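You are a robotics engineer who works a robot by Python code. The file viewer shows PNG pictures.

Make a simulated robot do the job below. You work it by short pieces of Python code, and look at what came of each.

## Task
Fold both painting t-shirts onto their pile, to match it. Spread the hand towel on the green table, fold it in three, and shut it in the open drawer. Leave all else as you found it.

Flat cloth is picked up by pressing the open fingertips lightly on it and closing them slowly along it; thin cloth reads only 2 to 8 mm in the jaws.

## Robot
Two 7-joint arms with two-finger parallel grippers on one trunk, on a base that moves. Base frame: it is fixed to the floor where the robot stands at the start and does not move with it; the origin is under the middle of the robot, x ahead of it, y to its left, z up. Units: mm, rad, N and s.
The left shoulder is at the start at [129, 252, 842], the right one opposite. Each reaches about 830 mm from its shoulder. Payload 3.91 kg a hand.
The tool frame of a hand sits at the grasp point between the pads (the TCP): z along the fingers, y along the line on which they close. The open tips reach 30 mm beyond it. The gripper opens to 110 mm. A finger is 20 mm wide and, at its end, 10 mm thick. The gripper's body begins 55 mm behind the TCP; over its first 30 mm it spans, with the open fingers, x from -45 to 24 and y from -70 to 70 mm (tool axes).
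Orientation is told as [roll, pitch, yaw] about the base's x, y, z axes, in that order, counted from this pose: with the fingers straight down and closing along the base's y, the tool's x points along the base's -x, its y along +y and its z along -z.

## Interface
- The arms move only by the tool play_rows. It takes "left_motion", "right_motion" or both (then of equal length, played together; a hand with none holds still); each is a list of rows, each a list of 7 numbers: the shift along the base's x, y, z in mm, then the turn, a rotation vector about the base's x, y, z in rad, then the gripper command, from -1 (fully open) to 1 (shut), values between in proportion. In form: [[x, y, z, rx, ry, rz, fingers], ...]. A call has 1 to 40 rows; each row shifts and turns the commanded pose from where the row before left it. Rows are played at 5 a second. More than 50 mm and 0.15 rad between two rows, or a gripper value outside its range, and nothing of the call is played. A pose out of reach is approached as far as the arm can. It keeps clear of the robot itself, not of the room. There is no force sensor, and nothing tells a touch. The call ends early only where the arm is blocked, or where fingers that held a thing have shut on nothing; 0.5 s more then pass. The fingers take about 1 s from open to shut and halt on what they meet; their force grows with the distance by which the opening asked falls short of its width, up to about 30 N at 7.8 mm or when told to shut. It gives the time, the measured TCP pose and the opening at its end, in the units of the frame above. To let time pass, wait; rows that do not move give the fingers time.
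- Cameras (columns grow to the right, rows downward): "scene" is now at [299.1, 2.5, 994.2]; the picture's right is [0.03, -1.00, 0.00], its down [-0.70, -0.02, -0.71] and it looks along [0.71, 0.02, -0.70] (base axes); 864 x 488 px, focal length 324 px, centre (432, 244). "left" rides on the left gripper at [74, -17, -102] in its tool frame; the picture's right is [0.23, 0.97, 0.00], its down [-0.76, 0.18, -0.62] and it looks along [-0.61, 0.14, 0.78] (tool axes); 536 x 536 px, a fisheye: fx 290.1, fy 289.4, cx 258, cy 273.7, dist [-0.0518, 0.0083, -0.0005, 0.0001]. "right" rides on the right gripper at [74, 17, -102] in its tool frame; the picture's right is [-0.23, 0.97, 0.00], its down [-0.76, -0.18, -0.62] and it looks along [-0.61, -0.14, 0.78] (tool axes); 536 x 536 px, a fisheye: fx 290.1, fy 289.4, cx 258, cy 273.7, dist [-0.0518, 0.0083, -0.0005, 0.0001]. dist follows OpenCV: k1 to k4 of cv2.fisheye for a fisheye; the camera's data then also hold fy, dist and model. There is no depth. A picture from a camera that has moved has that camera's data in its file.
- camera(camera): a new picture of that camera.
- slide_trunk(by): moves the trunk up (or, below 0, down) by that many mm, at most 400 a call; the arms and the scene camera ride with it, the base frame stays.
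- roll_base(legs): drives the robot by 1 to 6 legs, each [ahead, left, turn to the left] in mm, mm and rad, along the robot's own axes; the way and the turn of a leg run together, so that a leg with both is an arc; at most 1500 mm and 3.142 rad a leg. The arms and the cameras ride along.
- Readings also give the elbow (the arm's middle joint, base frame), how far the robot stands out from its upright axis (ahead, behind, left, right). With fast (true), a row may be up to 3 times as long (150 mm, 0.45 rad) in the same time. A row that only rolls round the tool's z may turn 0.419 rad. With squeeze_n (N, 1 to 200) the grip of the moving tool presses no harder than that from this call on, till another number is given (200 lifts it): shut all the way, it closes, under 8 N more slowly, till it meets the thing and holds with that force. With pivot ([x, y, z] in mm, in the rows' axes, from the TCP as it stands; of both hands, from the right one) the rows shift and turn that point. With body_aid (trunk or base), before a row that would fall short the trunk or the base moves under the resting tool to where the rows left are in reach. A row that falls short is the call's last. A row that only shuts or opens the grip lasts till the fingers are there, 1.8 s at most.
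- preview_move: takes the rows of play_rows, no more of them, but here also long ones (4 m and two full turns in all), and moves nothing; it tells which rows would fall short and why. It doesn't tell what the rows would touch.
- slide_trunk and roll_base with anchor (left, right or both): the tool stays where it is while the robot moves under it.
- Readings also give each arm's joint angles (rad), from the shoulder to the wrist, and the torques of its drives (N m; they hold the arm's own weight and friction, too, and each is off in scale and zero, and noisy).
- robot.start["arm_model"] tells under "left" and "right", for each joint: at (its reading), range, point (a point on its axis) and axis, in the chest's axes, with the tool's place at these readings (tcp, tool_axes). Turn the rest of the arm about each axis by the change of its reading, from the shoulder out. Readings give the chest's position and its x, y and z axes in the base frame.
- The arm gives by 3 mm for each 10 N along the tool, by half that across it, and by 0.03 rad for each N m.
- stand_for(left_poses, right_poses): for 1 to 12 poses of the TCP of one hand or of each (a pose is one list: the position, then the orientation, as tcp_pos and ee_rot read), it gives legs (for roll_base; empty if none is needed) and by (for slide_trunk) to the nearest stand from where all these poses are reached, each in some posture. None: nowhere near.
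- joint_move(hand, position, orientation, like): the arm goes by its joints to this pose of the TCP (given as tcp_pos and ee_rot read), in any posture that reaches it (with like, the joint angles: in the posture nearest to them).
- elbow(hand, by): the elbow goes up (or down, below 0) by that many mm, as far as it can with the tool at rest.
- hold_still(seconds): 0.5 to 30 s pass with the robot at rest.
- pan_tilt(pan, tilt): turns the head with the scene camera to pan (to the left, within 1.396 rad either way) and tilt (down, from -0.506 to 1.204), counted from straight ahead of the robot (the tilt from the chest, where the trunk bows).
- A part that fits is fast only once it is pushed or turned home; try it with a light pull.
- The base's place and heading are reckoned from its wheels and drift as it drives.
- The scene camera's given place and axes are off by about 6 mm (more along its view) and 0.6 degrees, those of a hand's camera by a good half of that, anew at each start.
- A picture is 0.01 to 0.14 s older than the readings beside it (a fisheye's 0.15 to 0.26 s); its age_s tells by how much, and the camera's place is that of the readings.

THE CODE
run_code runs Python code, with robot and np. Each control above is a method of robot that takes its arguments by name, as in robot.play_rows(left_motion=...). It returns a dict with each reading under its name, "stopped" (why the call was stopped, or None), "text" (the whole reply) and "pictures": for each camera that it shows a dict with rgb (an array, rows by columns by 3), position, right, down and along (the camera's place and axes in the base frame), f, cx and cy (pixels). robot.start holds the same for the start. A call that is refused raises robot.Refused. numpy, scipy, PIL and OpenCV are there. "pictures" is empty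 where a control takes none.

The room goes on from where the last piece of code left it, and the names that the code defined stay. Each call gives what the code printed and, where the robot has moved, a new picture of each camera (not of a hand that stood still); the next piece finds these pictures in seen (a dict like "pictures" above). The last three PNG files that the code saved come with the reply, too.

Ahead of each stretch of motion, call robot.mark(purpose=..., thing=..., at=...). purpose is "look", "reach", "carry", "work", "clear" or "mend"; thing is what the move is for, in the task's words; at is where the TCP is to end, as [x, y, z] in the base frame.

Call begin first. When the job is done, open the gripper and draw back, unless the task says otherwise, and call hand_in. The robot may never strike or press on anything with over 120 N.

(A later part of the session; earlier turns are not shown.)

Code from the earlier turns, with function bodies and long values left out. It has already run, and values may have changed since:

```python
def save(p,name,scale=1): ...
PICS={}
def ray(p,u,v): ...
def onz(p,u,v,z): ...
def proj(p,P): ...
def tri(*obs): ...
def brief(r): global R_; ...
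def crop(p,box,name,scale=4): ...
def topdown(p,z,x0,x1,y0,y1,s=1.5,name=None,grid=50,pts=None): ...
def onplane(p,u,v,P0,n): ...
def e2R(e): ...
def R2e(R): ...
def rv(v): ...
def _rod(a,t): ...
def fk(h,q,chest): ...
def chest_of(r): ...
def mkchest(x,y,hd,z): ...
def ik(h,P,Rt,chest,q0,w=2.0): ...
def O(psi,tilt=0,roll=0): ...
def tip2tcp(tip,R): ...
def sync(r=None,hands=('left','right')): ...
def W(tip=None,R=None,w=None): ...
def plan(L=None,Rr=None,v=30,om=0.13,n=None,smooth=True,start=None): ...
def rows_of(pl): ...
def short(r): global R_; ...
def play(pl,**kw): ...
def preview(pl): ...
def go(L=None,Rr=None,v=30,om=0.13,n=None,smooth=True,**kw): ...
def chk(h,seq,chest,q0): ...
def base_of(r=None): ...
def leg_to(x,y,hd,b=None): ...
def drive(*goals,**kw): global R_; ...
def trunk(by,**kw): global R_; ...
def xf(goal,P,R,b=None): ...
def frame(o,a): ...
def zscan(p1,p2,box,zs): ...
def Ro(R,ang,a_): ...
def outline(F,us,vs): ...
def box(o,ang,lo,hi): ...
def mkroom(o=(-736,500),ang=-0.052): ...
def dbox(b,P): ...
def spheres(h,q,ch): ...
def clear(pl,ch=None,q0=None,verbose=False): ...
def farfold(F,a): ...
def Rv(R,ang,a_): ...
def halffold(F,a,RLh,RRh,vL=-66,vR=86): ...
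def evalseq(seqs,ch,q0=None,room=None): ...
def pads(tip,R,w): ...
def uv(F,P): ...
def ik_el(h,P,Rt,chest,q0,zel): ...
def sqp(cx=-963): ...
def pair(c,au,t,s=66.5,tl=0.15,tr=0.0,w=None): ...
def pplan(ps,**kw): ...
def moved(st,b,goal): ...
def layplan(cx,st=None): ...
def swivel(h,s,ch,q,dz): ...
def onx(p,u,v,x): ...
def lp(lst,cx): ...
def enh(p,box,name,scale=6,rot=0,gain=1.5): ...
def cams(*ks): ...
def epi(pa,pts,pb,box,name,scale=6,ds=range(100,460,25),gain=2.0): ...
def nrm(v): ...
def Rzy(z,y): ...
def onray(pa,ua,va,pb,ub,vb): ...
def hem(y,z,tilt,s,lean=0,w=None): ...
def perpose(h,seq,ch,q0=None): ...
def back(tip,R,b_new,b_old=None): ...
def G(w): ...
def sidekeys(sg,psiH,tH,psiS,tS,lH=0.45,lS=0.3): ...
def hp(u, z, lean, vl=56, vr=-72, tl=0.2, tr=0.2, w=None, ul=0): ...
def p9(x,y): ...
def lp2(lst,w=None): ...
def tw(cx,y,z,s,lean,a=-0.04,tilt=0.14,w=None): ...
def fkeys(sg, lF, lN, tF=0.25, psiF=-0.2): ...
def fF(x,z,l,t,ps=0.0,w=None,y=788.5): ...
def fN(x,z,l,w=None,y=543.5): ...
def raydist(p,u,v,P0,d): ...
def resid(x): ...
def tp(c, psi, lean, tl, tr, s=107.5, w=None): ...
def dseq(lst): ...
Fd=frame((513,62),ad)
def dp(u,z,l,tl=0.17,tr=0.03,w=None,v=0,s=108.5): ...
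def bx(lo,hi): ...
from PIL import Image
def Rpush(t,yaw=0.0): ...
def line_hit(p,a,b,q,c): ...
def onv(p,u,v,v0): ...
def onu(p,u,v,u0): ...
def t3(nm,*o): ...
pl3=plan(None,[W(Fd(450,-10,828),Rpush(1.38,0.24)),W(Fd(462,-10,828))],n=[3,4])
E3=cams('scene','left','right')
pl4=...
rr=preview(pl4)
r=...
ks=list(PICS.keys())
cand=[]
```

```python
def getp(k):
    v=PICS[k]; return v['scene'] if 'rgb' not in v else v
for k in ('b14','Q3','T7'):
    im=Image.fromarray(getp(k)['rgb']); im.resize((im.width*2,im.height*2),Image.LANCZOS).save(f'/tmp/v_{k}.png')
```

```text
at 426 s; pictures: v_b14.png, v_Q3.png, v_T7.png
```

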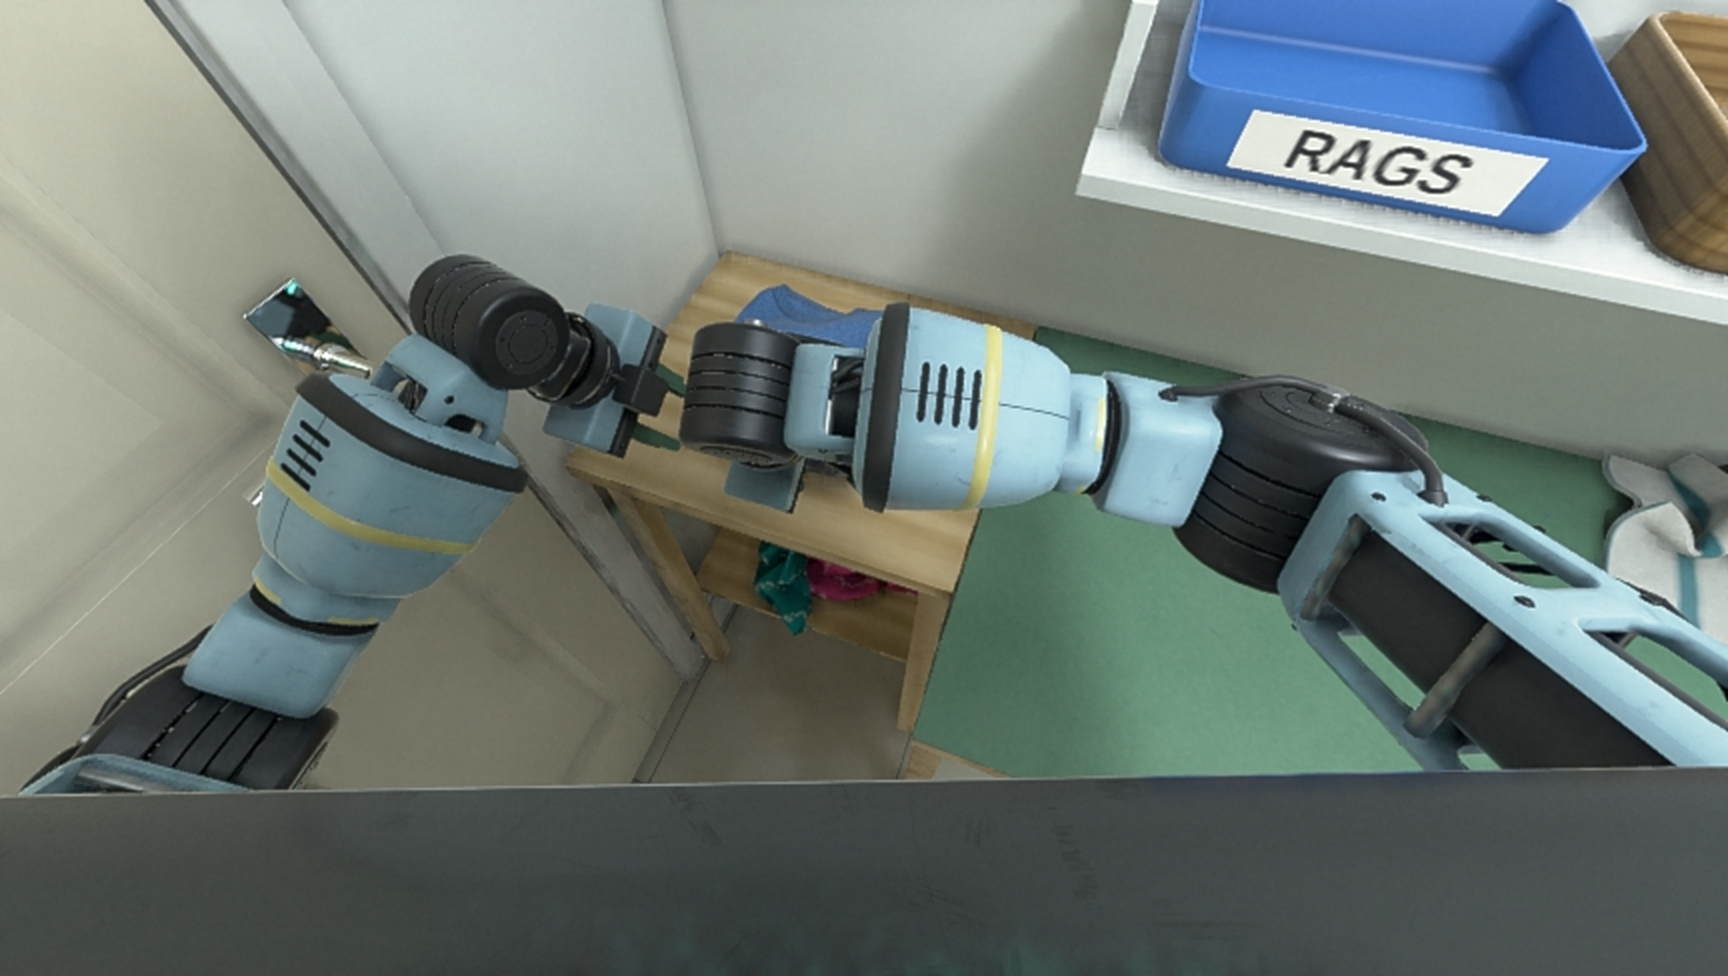

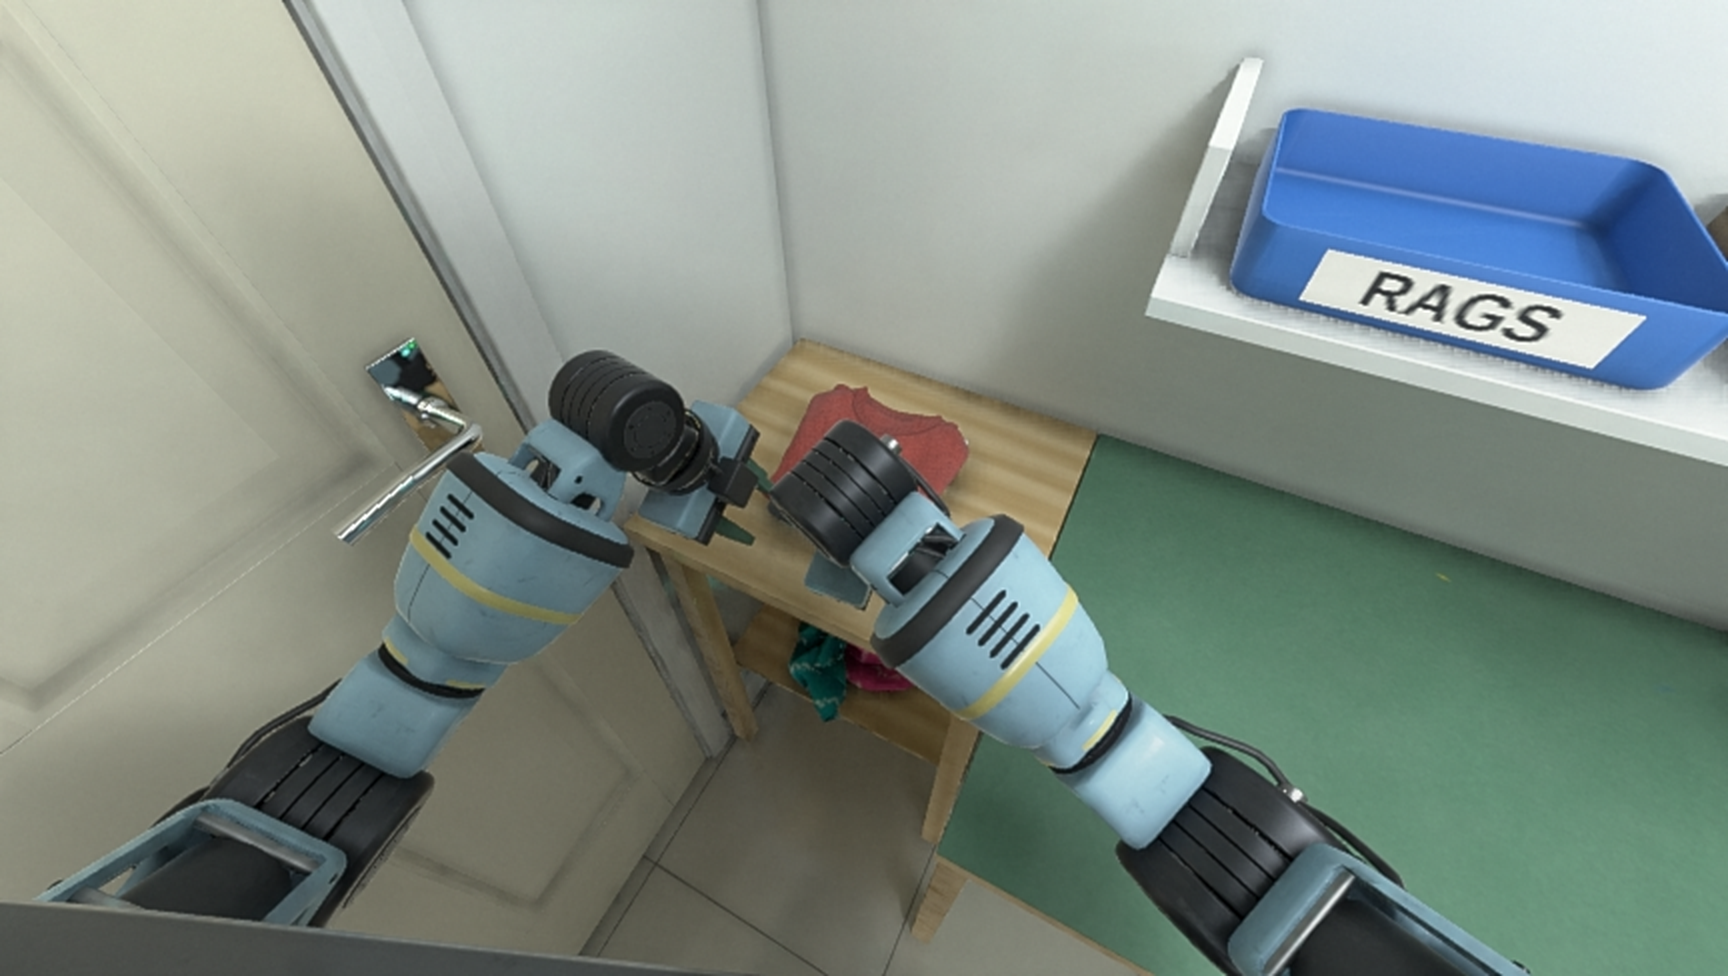

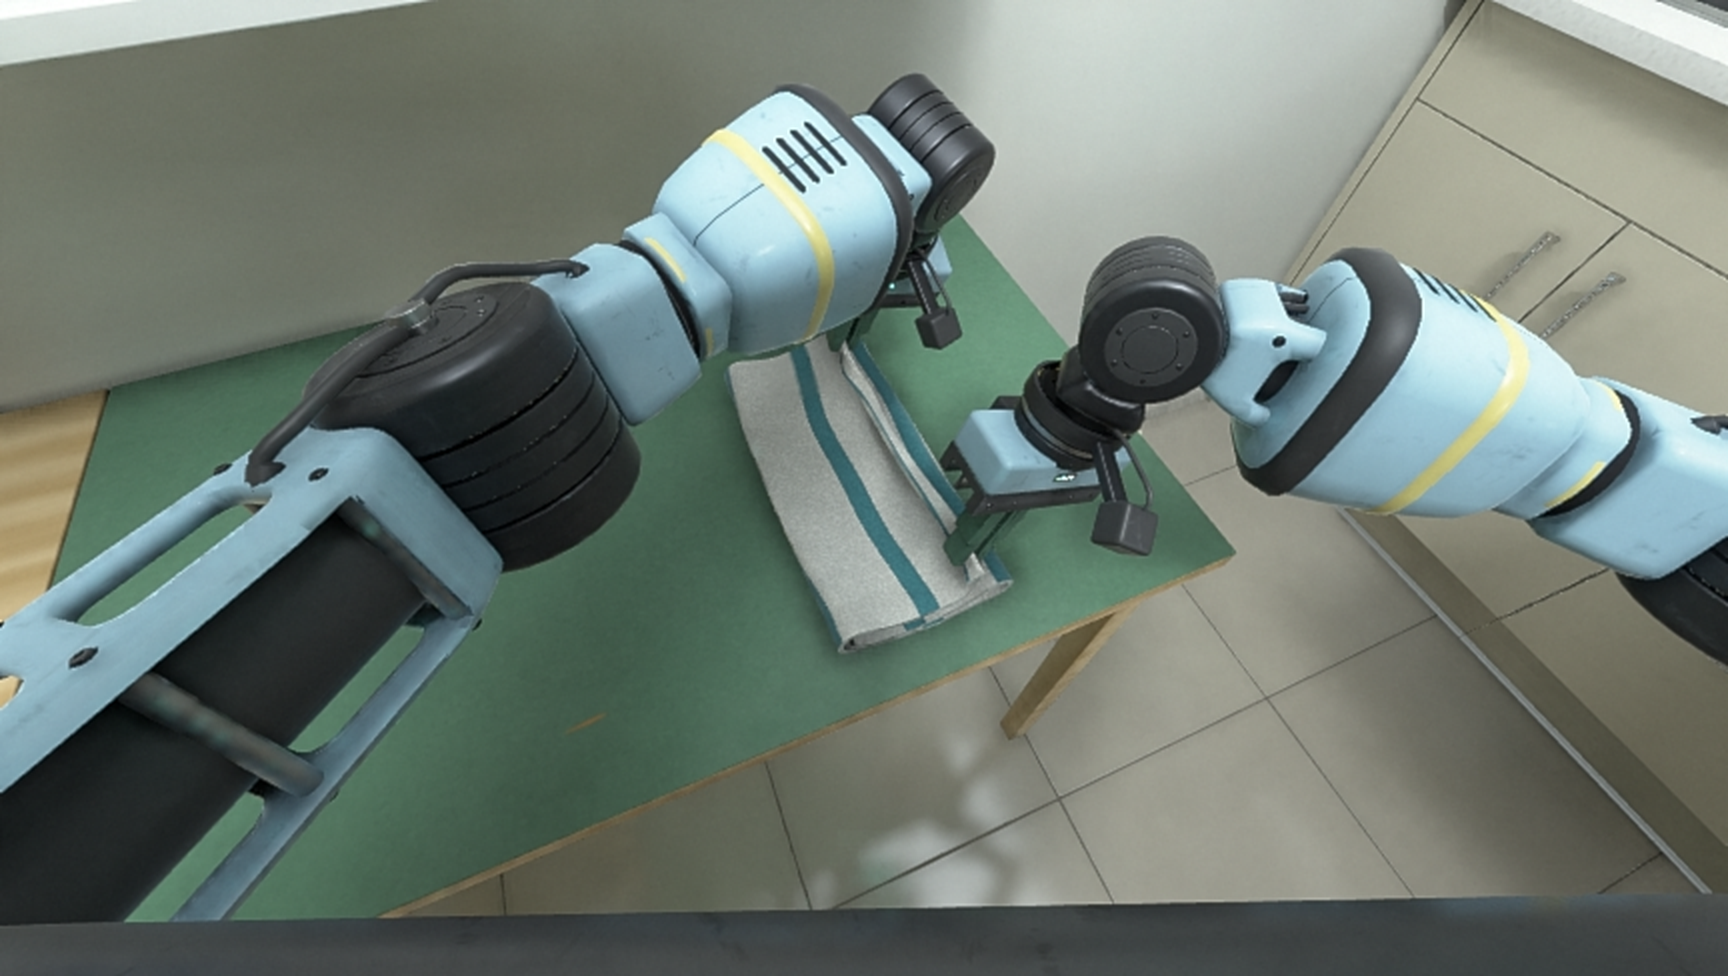

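Request:
hand_in()

```text
Handed in.
```

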